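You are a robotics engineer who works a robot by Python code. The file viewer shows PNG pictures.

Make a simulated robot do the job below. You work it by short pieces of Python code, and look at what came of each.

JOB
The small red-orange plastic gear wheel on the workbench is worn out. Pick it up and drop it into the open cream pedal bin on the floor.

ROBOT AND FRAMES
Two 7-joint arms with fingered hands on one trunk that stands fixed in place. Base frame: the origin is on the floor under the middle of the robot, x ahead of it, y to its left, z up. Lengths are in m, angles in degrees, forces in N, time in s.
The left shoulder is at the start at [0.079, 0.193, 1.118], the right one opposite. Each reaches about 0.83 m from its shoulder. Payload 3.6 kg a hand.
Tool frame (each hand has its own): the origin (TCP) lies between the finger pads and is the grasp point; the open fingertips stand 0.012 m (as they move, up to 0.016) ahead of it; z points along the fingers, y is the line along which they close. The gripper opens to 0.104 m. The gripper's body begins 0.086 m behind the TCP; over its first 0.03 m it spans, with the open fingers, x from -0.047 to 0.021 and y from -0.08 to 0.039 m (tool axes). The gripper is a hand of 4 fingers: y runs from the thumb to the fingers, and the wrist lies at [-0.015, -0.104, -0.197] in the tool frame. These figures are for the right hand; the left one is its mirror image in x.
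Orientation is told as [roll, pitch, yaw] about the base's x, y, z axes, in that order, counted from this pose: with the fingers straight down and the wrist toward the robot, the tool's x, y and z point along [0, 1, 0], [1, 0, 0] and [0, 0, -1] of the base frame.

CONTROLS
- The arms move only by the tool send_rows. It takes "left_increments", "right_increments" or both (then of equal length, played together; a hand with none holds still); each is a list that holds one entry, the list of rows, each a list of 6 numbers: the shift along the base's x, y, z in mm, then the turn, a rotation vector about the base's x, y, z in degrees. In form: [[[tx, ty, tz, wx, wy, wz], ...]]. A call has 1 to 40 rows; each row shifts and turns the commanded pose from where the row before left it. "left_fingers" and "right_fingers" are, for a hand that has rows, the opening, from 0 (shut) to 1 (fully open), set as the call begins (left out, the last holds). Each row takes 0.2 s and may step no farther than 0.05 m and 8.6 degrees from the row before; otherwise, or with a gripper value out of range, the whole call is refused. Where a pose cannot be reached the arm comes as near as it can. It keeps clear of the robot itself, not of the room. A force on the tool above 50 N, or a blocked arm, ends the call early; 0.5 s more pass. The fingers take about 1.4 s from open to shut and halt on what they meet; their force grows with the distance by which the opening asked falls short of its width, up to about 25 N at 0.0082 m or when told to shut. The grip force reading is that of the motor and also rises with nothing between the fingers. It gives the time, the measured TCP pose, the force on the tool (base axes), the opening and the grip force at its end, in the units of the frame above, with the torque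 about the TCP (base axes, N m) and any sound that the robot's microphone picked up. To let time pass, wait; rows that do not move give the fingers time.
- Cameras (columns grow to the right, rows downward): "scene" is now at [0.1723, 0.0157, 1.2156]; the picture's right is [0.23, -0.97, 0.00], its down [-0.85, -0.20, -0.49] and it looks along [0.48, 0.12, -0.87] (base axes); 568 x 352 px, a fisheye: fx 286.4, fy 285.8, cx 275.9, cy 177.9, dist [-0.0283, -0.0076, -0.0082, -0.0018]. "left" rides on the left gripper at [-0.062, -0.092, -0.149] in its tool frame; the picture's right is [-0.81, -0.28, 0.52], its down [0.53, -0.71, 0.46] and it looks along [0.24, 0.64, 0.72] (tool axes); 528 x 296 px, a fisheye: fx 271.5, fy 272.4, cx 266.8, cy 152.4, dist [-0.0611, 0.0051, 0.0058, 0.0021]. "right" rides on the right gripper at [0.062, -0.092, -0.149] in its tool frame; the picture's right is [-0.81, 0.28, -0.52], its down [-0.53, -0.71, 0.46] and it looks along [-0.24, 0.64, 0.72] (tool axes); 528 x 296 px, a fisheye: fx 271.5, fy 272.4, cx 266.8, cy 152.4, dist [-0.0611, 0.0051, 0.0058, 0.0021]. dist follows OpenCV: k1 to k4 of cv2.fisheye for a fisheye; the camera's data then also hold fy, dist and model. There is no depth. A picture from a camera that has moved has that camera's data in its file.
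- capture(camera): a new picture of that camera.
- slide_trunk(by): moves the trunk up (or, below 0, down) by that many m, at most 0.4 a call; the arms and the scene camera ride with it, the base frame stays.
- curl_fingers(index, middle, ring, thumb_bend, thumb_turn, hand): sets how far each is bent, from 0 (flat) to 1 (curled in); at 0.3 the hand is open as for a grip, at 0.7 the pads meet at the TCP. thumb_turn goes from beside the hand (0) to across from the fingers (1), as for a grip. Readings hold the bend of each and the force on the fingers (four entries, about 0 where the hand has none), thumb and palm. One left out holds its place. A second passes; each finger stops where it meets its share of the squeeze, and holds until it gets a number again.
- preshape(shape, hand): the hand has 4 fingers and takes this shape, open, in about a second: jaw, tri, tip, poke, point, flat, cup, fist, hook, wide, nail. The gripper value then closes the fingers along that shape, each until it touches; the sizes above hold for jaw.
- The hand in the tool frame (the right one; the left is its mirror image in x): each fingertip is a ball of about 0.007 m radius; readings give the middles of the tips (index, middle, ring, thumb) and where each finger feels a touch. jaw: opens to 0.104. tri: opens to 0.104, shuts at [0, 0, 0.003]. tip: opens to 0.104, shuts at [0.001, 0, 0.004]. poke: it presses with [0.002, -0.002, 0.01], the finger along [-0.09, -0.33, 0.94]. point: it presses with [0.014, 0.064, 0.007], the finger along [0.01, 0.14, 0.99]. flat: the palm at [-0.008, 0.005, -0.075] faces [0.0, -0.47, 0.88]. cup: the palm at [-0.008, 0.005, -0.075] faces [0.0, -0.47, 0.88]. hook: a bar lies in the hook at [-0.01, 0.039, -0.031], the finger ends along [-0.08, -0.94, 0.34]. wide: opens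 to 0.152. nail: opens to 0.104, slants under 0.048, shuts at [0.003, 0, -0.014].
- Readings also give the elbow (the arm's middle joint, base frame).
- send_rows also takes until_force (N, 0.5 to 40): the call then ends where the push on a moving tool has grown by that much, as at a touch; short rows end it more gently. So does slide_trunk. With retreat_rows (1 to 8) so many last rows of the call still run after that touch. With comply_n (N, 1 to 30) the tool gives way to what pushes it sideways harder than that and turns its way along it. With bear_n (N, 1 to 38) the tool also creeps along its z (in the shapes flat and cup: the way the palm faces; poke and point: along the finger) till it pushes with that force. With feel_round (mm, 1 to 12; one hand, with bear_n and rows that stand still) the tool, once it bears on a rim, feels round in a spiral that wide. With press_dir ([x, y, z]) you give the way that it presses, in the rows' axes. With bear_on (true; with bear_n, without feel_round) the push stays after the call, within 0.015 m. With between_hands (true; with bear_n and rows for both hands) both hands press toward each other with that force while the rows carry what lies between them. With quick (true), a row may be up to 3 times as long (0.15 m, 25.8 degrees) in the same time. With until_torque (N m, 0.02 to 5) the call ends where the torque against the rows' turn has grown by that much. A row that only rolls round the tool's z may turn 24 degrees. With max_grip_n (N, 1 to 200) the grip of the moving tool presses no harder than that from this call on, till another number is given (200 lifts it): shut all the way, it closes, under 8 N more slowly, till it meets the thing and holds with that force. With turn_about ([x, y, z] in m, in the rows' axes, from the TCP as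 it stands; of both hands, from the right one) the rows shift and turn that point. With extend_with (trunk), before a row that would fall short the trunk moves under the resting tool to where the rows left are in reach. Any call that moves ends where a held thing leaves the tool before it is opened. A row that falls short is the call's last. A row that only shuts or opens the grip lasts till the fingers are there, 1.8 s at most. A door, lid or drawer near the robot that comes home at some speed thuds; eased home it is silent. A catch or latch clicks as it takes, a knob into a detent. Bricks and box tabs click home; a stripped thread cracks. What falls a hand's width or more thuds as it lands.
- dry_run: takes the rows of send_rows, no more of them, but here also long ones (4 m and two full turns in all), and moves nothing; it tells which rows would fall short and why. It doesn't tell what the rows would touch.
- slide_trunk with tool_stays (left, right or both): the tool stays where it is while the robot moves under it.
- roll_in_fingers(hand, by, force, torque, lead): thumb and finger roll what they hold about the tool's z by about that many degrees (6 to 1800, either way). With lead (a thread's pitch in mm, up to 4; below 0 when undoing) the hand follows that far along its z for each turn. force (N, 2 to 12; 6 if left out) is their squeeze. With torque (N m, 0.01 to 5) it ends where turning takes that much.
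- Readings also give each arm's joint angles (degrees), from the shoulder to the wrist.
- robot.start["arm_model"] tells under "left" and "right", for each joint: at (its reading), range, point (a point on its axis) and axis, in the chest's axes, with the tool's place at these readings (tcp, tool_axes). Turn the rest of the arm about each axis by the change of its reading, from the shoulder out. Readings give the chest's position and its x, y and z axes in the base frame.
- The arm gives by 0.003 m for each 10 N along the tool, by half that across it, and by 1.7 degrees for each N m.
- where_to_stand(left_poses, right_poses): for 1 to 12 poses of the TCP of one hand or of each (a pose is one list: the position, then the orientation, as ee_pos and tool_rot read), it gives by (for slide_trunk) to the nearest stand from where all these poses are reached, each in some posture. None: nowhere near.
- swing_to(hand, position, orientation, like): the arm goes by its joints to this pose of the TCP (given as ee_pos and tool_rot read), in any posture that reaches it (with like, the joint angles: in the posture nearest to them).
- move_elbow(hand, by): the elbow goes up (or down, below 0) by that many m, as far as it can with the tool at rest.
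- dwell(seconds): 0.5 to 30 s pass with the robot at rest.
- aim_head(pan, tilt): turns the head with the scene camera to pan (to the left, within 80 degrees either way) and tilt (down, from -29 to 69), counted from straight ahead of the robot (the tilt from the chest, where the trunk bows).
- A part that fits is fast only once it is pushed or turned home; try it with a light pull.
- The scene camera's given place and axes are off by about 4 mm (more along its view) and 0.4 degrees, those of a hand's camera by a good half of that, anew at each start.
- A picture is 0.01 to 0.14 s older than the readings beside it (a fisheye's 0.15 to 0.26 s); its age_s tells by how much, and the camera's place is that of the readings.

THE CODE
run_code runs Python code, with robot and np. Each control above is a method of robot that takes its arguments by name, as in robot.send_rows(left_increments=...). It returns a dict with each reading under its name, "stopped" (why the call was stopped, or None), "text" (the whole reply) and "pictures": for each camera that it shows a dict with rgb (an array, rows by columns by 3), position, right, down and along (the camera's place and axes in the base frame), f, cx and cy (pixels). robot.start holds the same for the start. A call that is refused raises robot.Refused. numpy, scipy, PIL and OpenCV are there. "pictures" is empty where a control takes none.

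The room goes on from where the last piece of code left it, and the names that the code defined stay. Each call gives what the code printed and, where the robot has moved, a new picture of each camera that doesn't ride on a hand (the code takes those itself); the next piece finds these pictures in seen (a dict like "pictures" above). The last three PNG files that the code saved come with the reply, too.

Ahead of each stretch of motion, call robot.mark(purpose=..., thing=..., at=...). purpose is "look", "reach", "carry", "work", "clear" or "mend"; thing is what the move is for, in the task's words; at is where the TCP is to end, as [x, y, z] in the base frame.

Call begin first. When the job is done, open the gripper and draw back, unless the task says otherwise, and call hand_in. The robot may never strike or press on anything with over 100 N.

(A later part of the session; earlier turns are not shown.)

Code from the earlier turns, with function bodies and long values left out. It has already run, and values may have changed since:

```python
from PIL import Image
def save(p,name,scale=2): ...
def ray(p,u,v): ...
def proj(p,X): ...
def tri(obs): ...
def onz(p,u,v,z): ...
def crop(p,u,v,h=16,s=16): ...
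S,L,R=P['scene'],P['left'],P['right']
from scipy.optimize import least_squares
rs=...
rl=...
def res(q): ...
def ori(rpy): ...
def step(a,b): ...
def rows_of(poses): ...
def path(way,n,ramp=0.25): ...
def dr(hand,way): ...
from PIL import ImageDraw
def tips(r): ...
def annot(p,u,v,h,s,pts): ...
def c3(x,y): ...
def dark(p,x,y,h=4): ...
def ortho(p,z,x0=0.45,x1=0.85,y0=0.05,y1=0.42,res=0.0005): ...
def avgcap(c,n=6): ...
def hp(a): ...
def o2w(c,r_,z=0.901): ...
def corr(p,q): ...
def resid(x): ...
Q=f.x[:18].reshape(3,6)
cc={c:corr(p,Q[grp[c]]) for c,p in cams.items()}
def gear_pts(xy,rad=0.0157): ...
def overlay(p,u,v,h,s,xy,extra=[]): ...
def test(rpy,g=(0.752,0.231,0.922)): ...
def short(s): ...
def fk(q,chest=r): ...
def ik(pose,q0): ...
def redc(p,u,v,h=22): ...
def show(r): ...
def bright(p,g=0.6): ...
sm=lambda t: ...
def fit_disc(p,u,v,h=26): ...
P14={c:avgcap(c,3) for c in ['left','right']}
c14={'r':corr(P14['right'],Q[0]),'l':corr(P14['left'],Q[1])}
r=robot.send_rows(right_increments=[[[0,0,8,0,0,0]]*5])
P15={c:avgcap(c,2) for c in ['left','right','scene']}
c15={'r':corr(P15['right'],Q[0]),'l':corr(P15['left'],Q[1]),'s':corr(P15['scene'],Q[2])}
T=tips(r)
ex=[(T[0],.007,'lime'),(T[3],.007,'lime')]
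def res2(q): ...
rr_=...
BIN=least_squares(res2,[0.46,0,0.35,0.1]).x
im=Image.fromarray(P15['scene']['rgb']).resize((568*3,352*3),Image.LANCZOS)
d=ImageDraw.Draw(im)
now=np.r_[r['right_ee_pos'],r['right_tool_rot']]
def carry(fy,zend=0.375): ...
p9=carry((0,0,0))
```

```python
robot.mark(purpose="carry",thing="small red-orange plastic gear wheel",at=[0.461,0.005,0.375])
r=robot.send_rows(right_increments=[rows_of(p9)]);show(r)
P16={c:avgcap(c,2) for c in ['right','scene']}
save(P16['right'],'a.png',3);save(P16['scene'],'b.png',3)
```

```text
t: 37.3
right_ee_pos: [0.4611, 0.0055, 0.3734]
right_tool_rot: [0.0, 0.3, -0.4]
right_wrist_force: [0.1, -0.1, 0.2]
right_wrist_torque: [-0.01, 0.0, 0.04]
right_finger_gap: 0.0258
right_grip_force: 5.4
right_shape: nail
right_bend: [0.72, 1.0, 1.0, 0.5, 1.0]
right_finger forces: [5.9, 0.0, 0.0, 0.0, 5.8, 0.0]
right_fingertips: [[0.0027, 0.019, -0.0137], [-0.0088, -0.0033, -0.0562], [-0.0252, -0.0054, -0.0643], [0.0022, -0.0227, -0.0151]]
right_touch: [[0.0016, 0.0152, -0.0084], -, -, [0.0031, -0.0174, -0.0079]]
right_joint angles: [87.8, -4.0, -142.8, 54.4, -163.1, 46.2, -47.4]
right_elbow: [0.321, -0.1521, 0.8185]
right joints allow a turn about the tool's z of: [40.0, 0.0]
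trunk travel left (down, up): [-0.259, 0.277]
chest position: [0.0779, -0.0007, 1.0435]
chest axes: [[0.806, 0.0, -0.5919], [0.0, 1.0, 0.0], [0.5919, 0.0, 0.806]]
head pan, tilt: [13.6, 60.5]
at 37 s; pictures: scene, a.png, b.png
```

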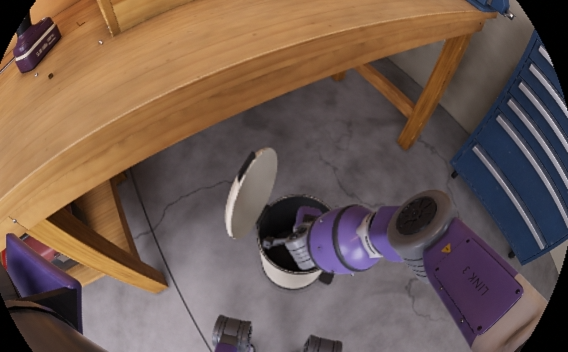

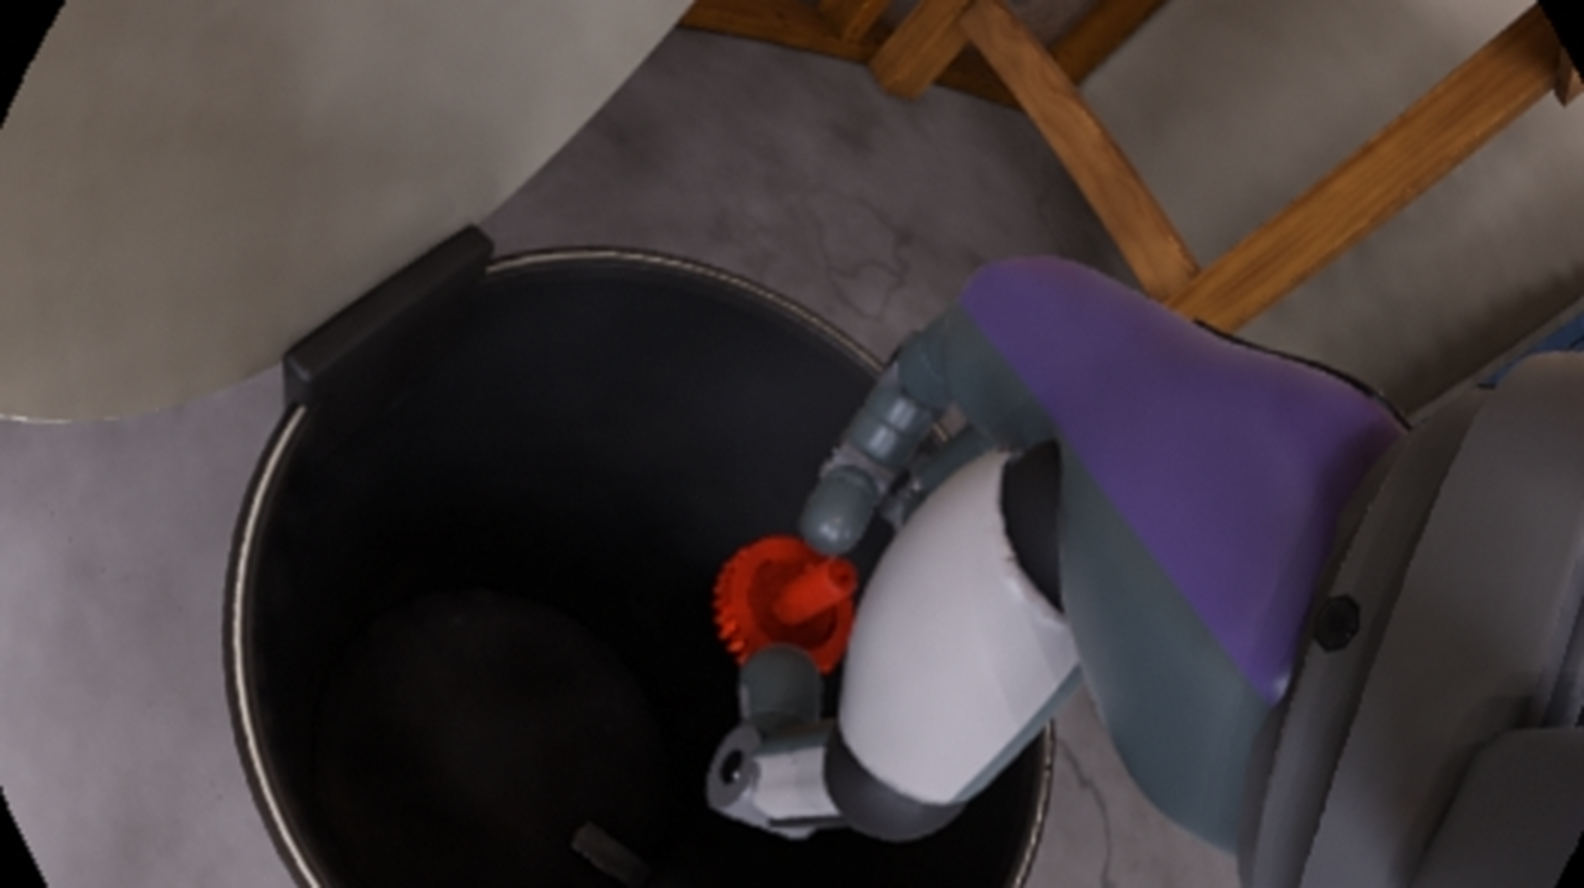

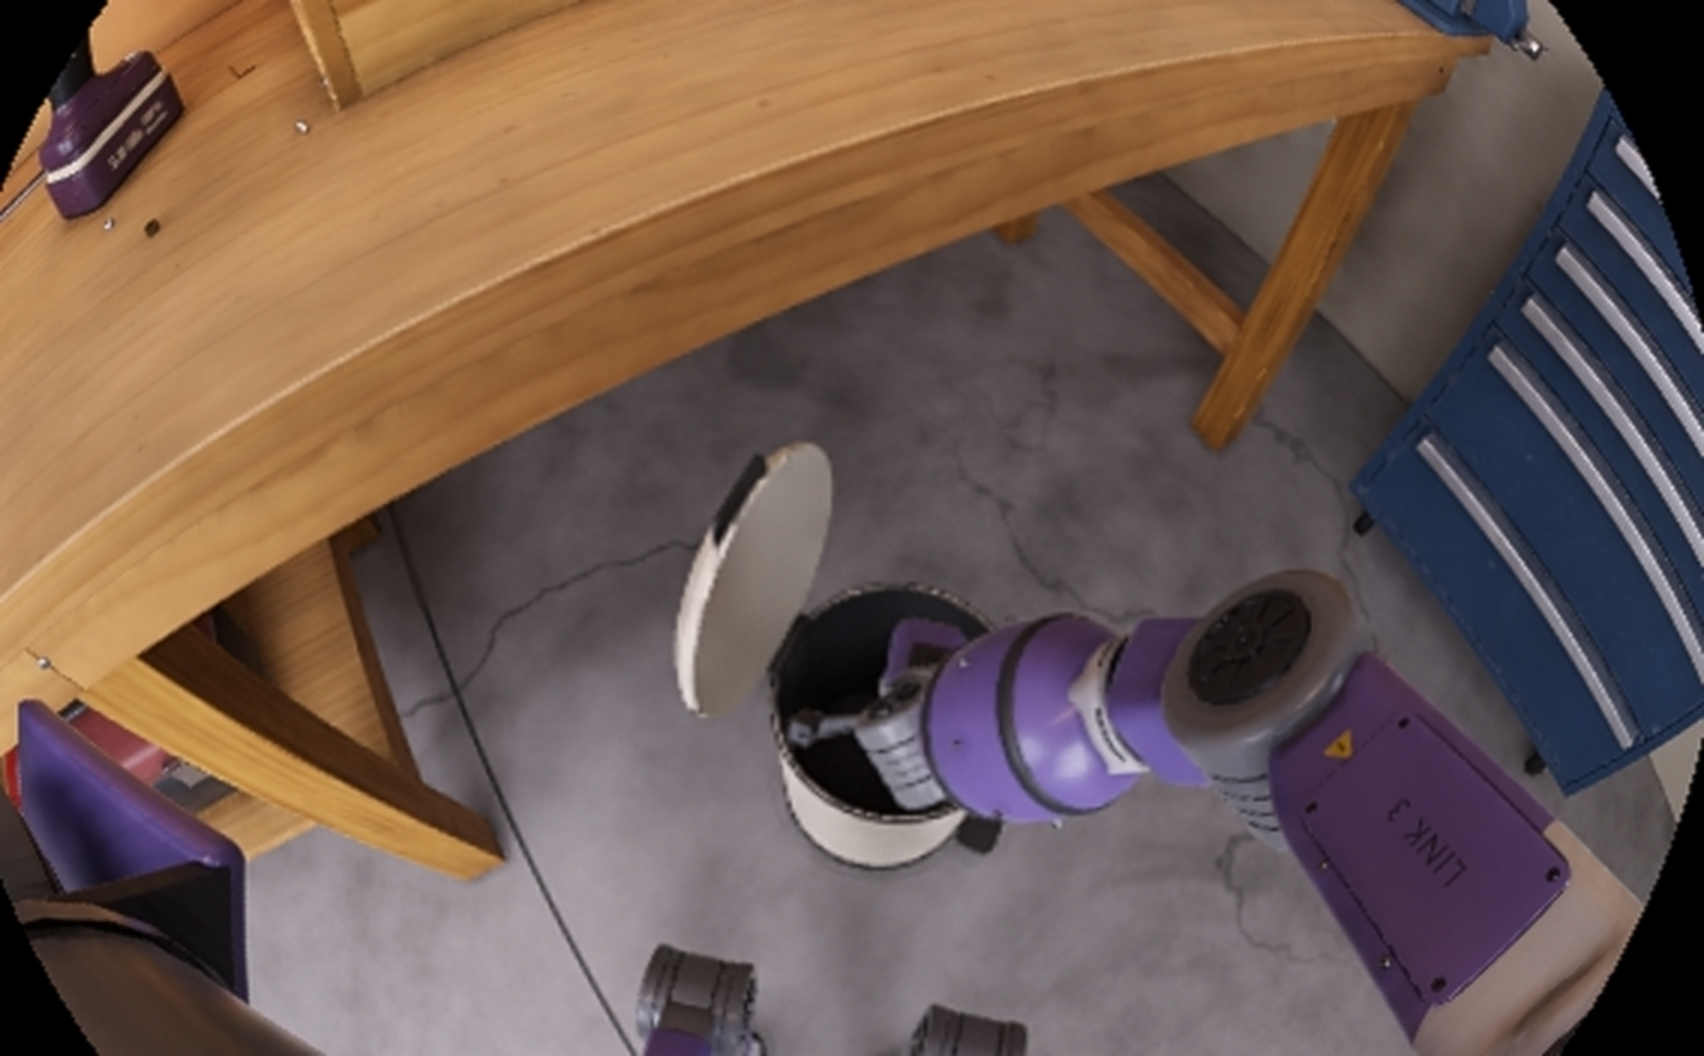

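```python
robot.mark(purpose="clear",thing="small red-orange plastic gear wheel",at=[0.461,0.005,0.375])
r=robot.send_rows(right_increments=[[[0]*6]],right_fingers=0.75,max_grip_n=200);show(r)
P17={c:avgcap(c,2) for c in ['right']}
save(bright(P17['right'],.7),'a.png',3)
```

```text
t: 39.1
right_ee_pos: [0.4611, 0.0055, 0.3736]
right_tool_rot: [0.0, 0.2, -0.4]
right_wrist_force: [0.1, 0.1, -0.2]
right_mean force: [0.0, -0.15, 0.08]
right_wrist_torque: [0.02, 0.0, -0.02]
right_finger_gap: 0.0743
right_grip_force: 0.0
right_shape: nail
right_bend: [0.4, 0.93, 0.95, 0.41, 0.99]
right_finger forces: [0.0, 0.0, 0.0, 0.0, 0.1, 0.1]
right_fingertips: [[0.0001, 0.046, 0.0041], [-0.0089, -0.0026, -0.0485], [-0.0256, -0.0074, -0.0545], [-0.0001, -0.0471, 0.0029]]
right_joint angles: [87.8, -4.0, -142.8, 54.5, -163.2, 46.3, -47.3]
right_elbow: [0.321, -0.1521, 0.8185]
right joints allow a turn about the tool's z of: [40.0, 0.0]
trunk travel left (down, up): [-0.259, 0.277]
chest position: [0.0779, -0.0007, 1.0435]
chest axes: [[0.806, 0.0, -0.5919], [0.0, 1.0, 0.0], [0.5919, 0.0, 0.806]]
head pan, tilt: [13.6, 60.5]
heard: thud
at 39 s; pictures: scene, a.png
```

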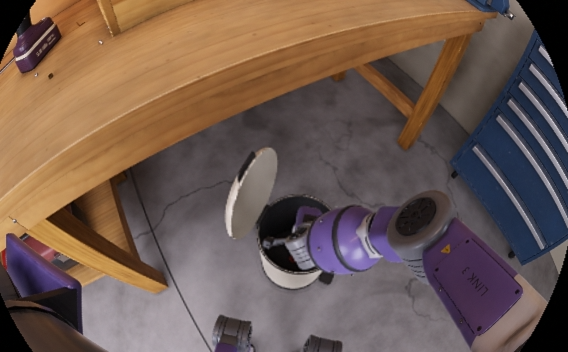

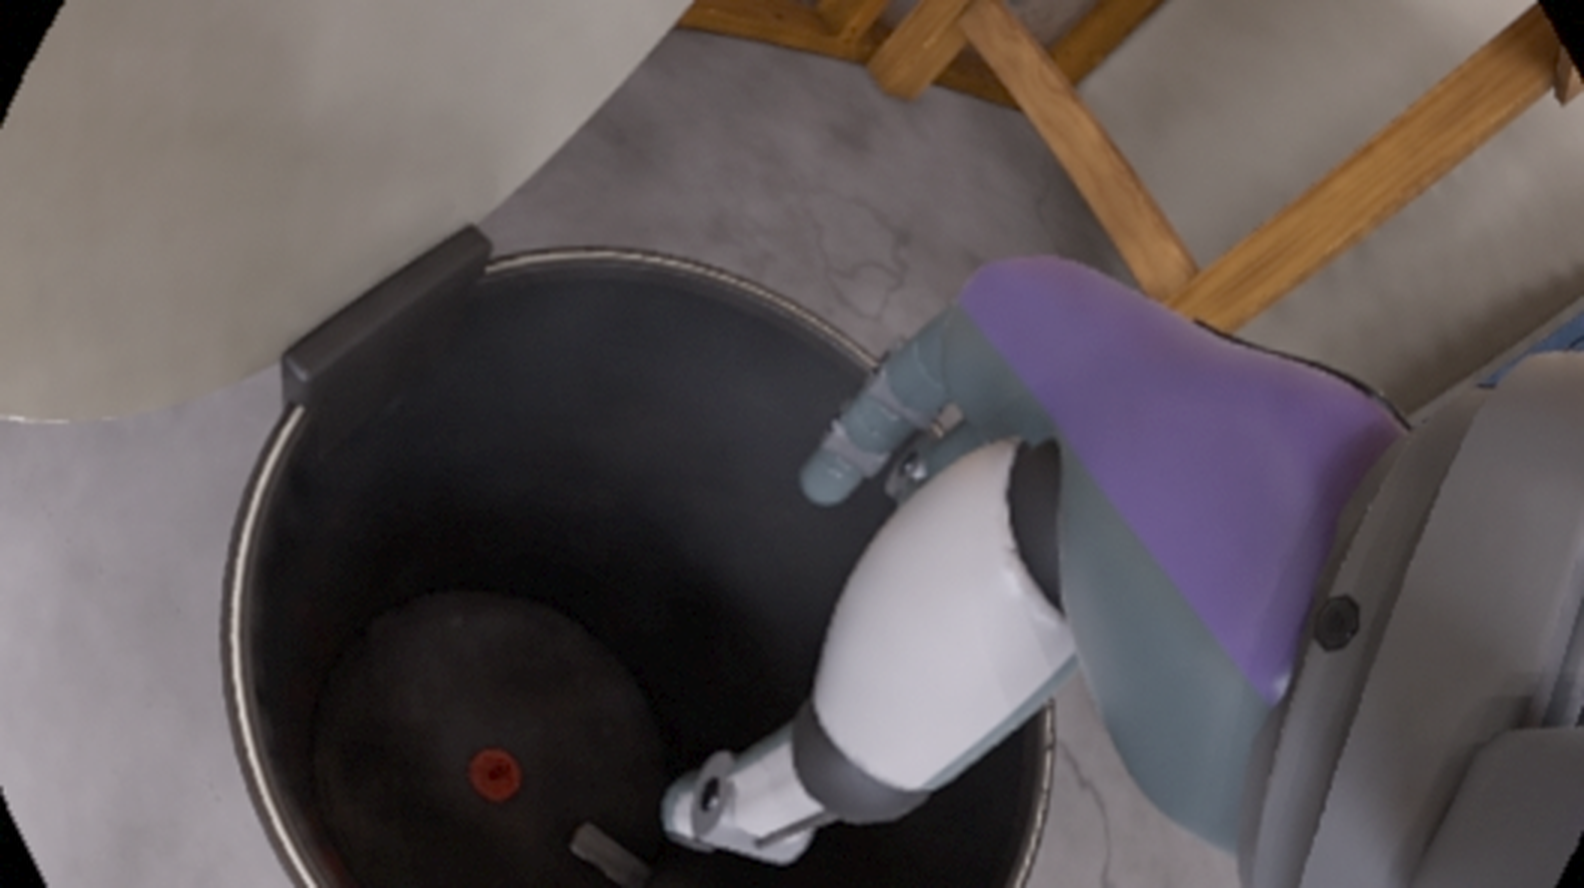

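```python
now=np.r_[r['right_ee_pos'],r['right_tool_rot']]
e=[0.43,-0.17,0.62,0,0,0]
p10=path([now,[0.452,-0.04,0.49,0,0,0],e],11,ramp=0.3)
d=dr('right',list(p10));print(d)
assert d.startswith('every')
robot.mark(purpose="clear",thing="small red-orange plastic gear wheel",at=e[:3])
r=robot.send_rows(right_increments=[rows_of(p10)],right_fingers=1.0);show(r)
P18={c:avgcap(c,2) for c in ['scene','left']}
save(bright(P18['scene'],.8),'a.png',3);save(P18['left'],'b.png',2)
```

```text
right hand would fall short: row 7, 9 (row 7: joint 3, 5 at its end (1 is at the shoulder); short by 0.013 m and 1.0 degrees; another posture of the arm reaches the last pose; with extend_with the robot looks for a place from which the rows are in reach)
Traceback (most recent call last):
  File "code41", line 5, in <module>
    assert d.startswith('every')
           ~~~~~~~~~~~~^^^^^^^^^
AssertionError
at 39 s; pictures: scene
```

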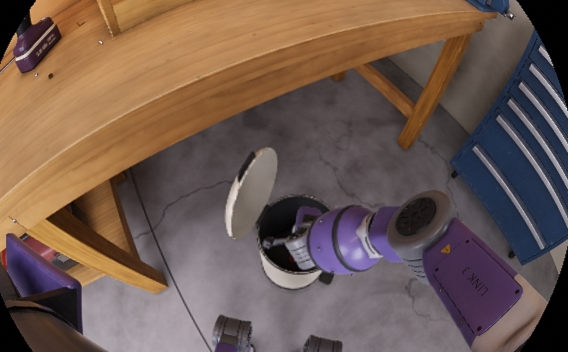

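```python
ok=None
for e in [[0.45,-0.13,0.62,0,0,-12],[0.45,-0.12,0.62,-8,0,-10],[0.45,-0.08,0.62,0,0,-8],[0.44,-0.025,0.63,0,0,0]]:
    p10=path([now,[0.455,now[1]+0.3*(e[1]-now[1]),0.49,*(np.array(e[3:])*.45)],e],11,ramp=0.3)
    d=dr('right',list(p10));print(e,d[:100])
    if d.startswith('every'): ok=e;break
assert ok
robot.mark(purpose="clear",thing="small red-orange plastic gear wheel",at=e[:3])
r=robot.send_rows(right_increments=[rows_of(p10)],right_fingers=1.0);show(r)
P18={c:avgcap(c,2) for c in ['scene','left','right']}
save(bright(P18['scene'],.8),'a.png',3);save(P18['left'],'b.png',2);save(bright(P18['right'],.7),'c.png',2)
```

```text
[0.45, -0.13, 0.62, 0, 0, -12] every row is in reach
t: 41.8
right_ee_pos: [0.4492, -0.1315, 0.6207]
right_tool_rot: [0.0, -0.2, -11.5]
right_wrist_force: [-1.0, 0.8, 1.0]
right_wrist_torque: [-0.01, 0.05, 0.0]
right_finger_gap: 0.0926
right_grip_force: 0.0
right_shape: nail
right_bend: [0.31, 0.93, 0.95, 0.35, 0.97]
right_finger forces: [0.0, 0.0, 0.0, 0.0, 0.0, 0.0]
right_fingertips: [[-0.0002, 0.0589, 0.002], [-0.0089, -0.0026, -0.0485], [-0.0256, -0.0074, -0.0545], [0.0, -0.061, 0.0012]]
right_joint angles: [120.2, 36.7, -131.2, 123.4, -159.0, 75.1, -55.0]
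right_elbow: [0.3517, -0.3611, 0.9861]
right joints allow a turn about the tool's z of: [290.0, -10.0]
trunk travel left (down, up): [-0.259, 0.277]
chest position: [0.0777, -0.0001, 1.046]
chest axes: [[0.8069, -0.0001, -0.5907], [0.0, 1.0, -0.0002], [0.5907, 0.0001, 0.8069]]
head pan, tilt: [13.6, 60.5]
at 42 s; pictures: scene, a.png, b.png, c.png
```

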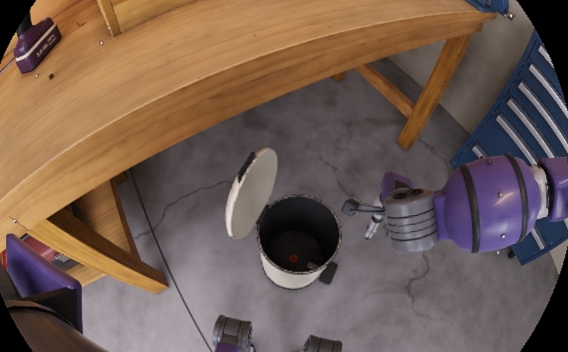

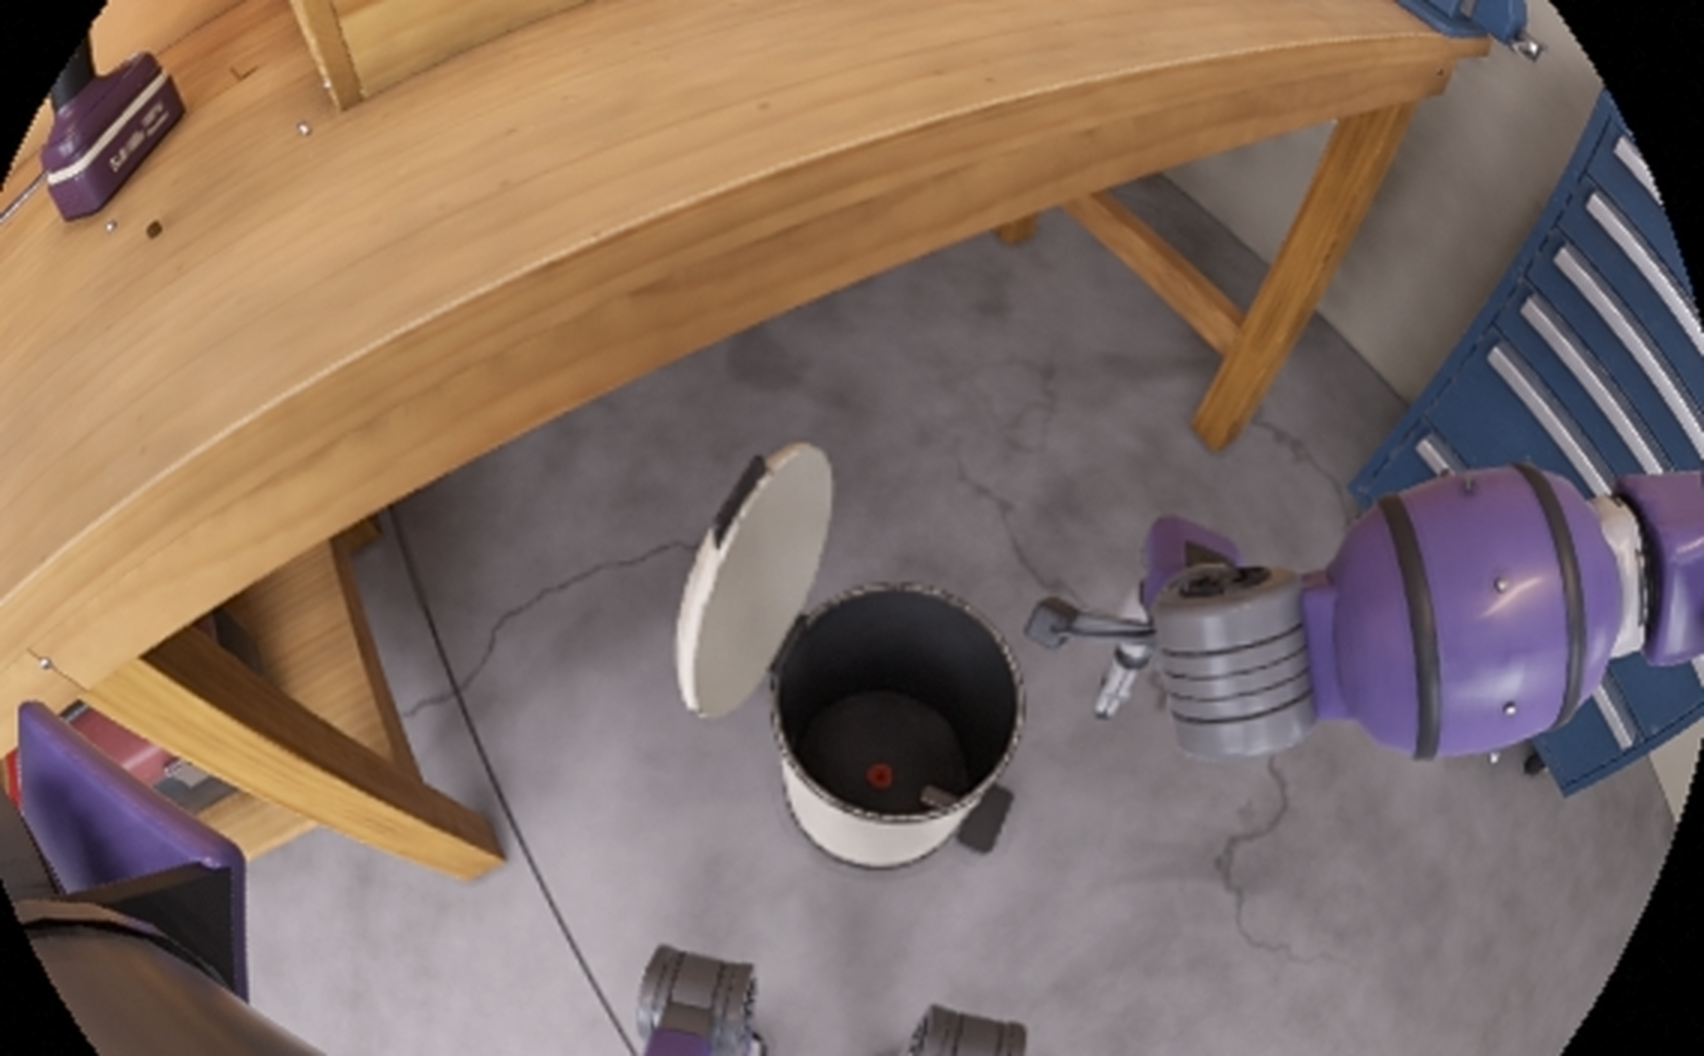

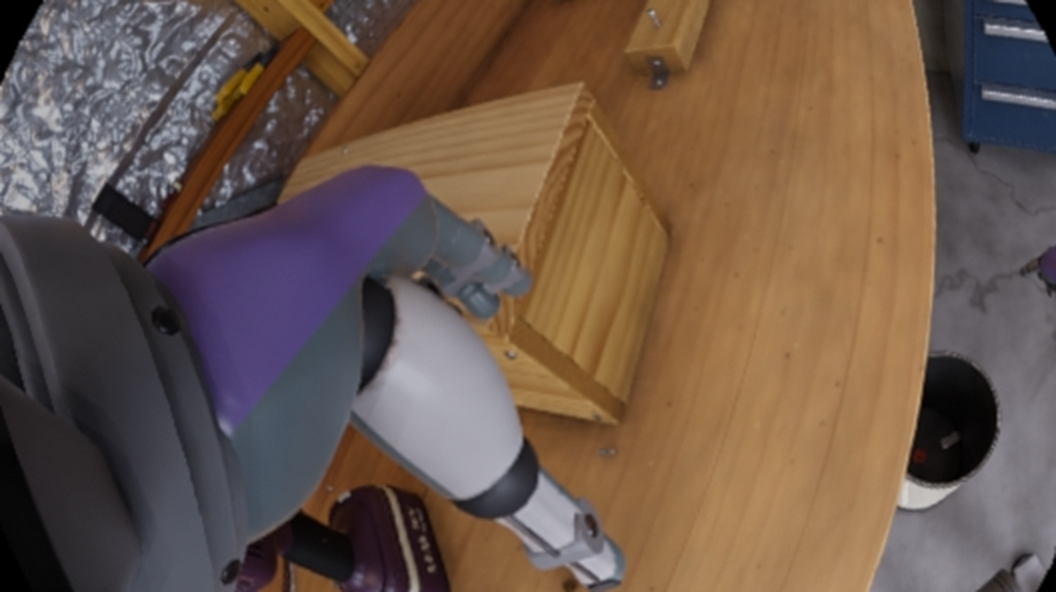

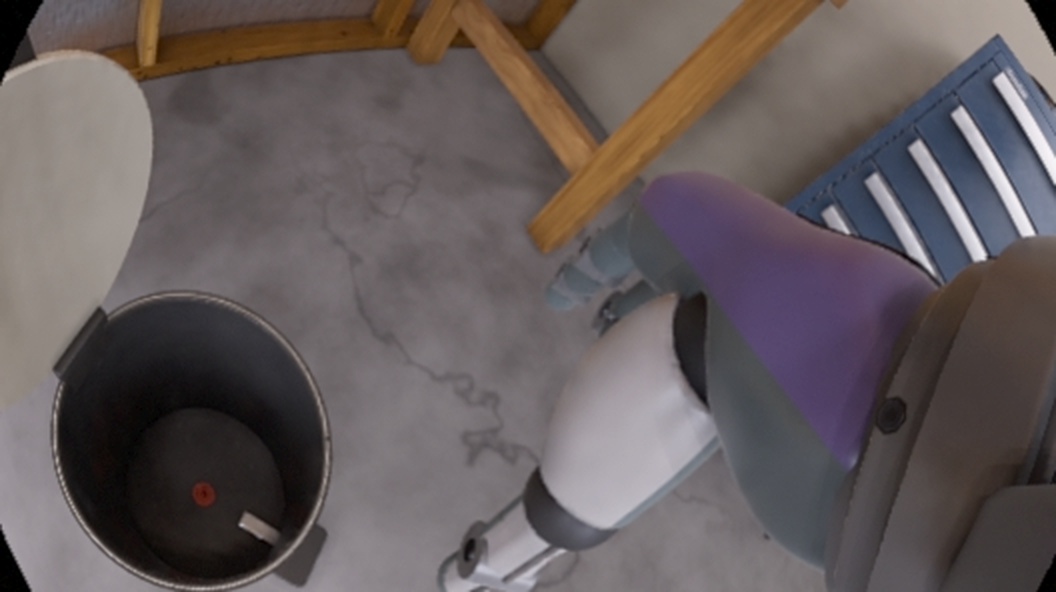

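Request:
hand_in()

```text
Handed in.
```

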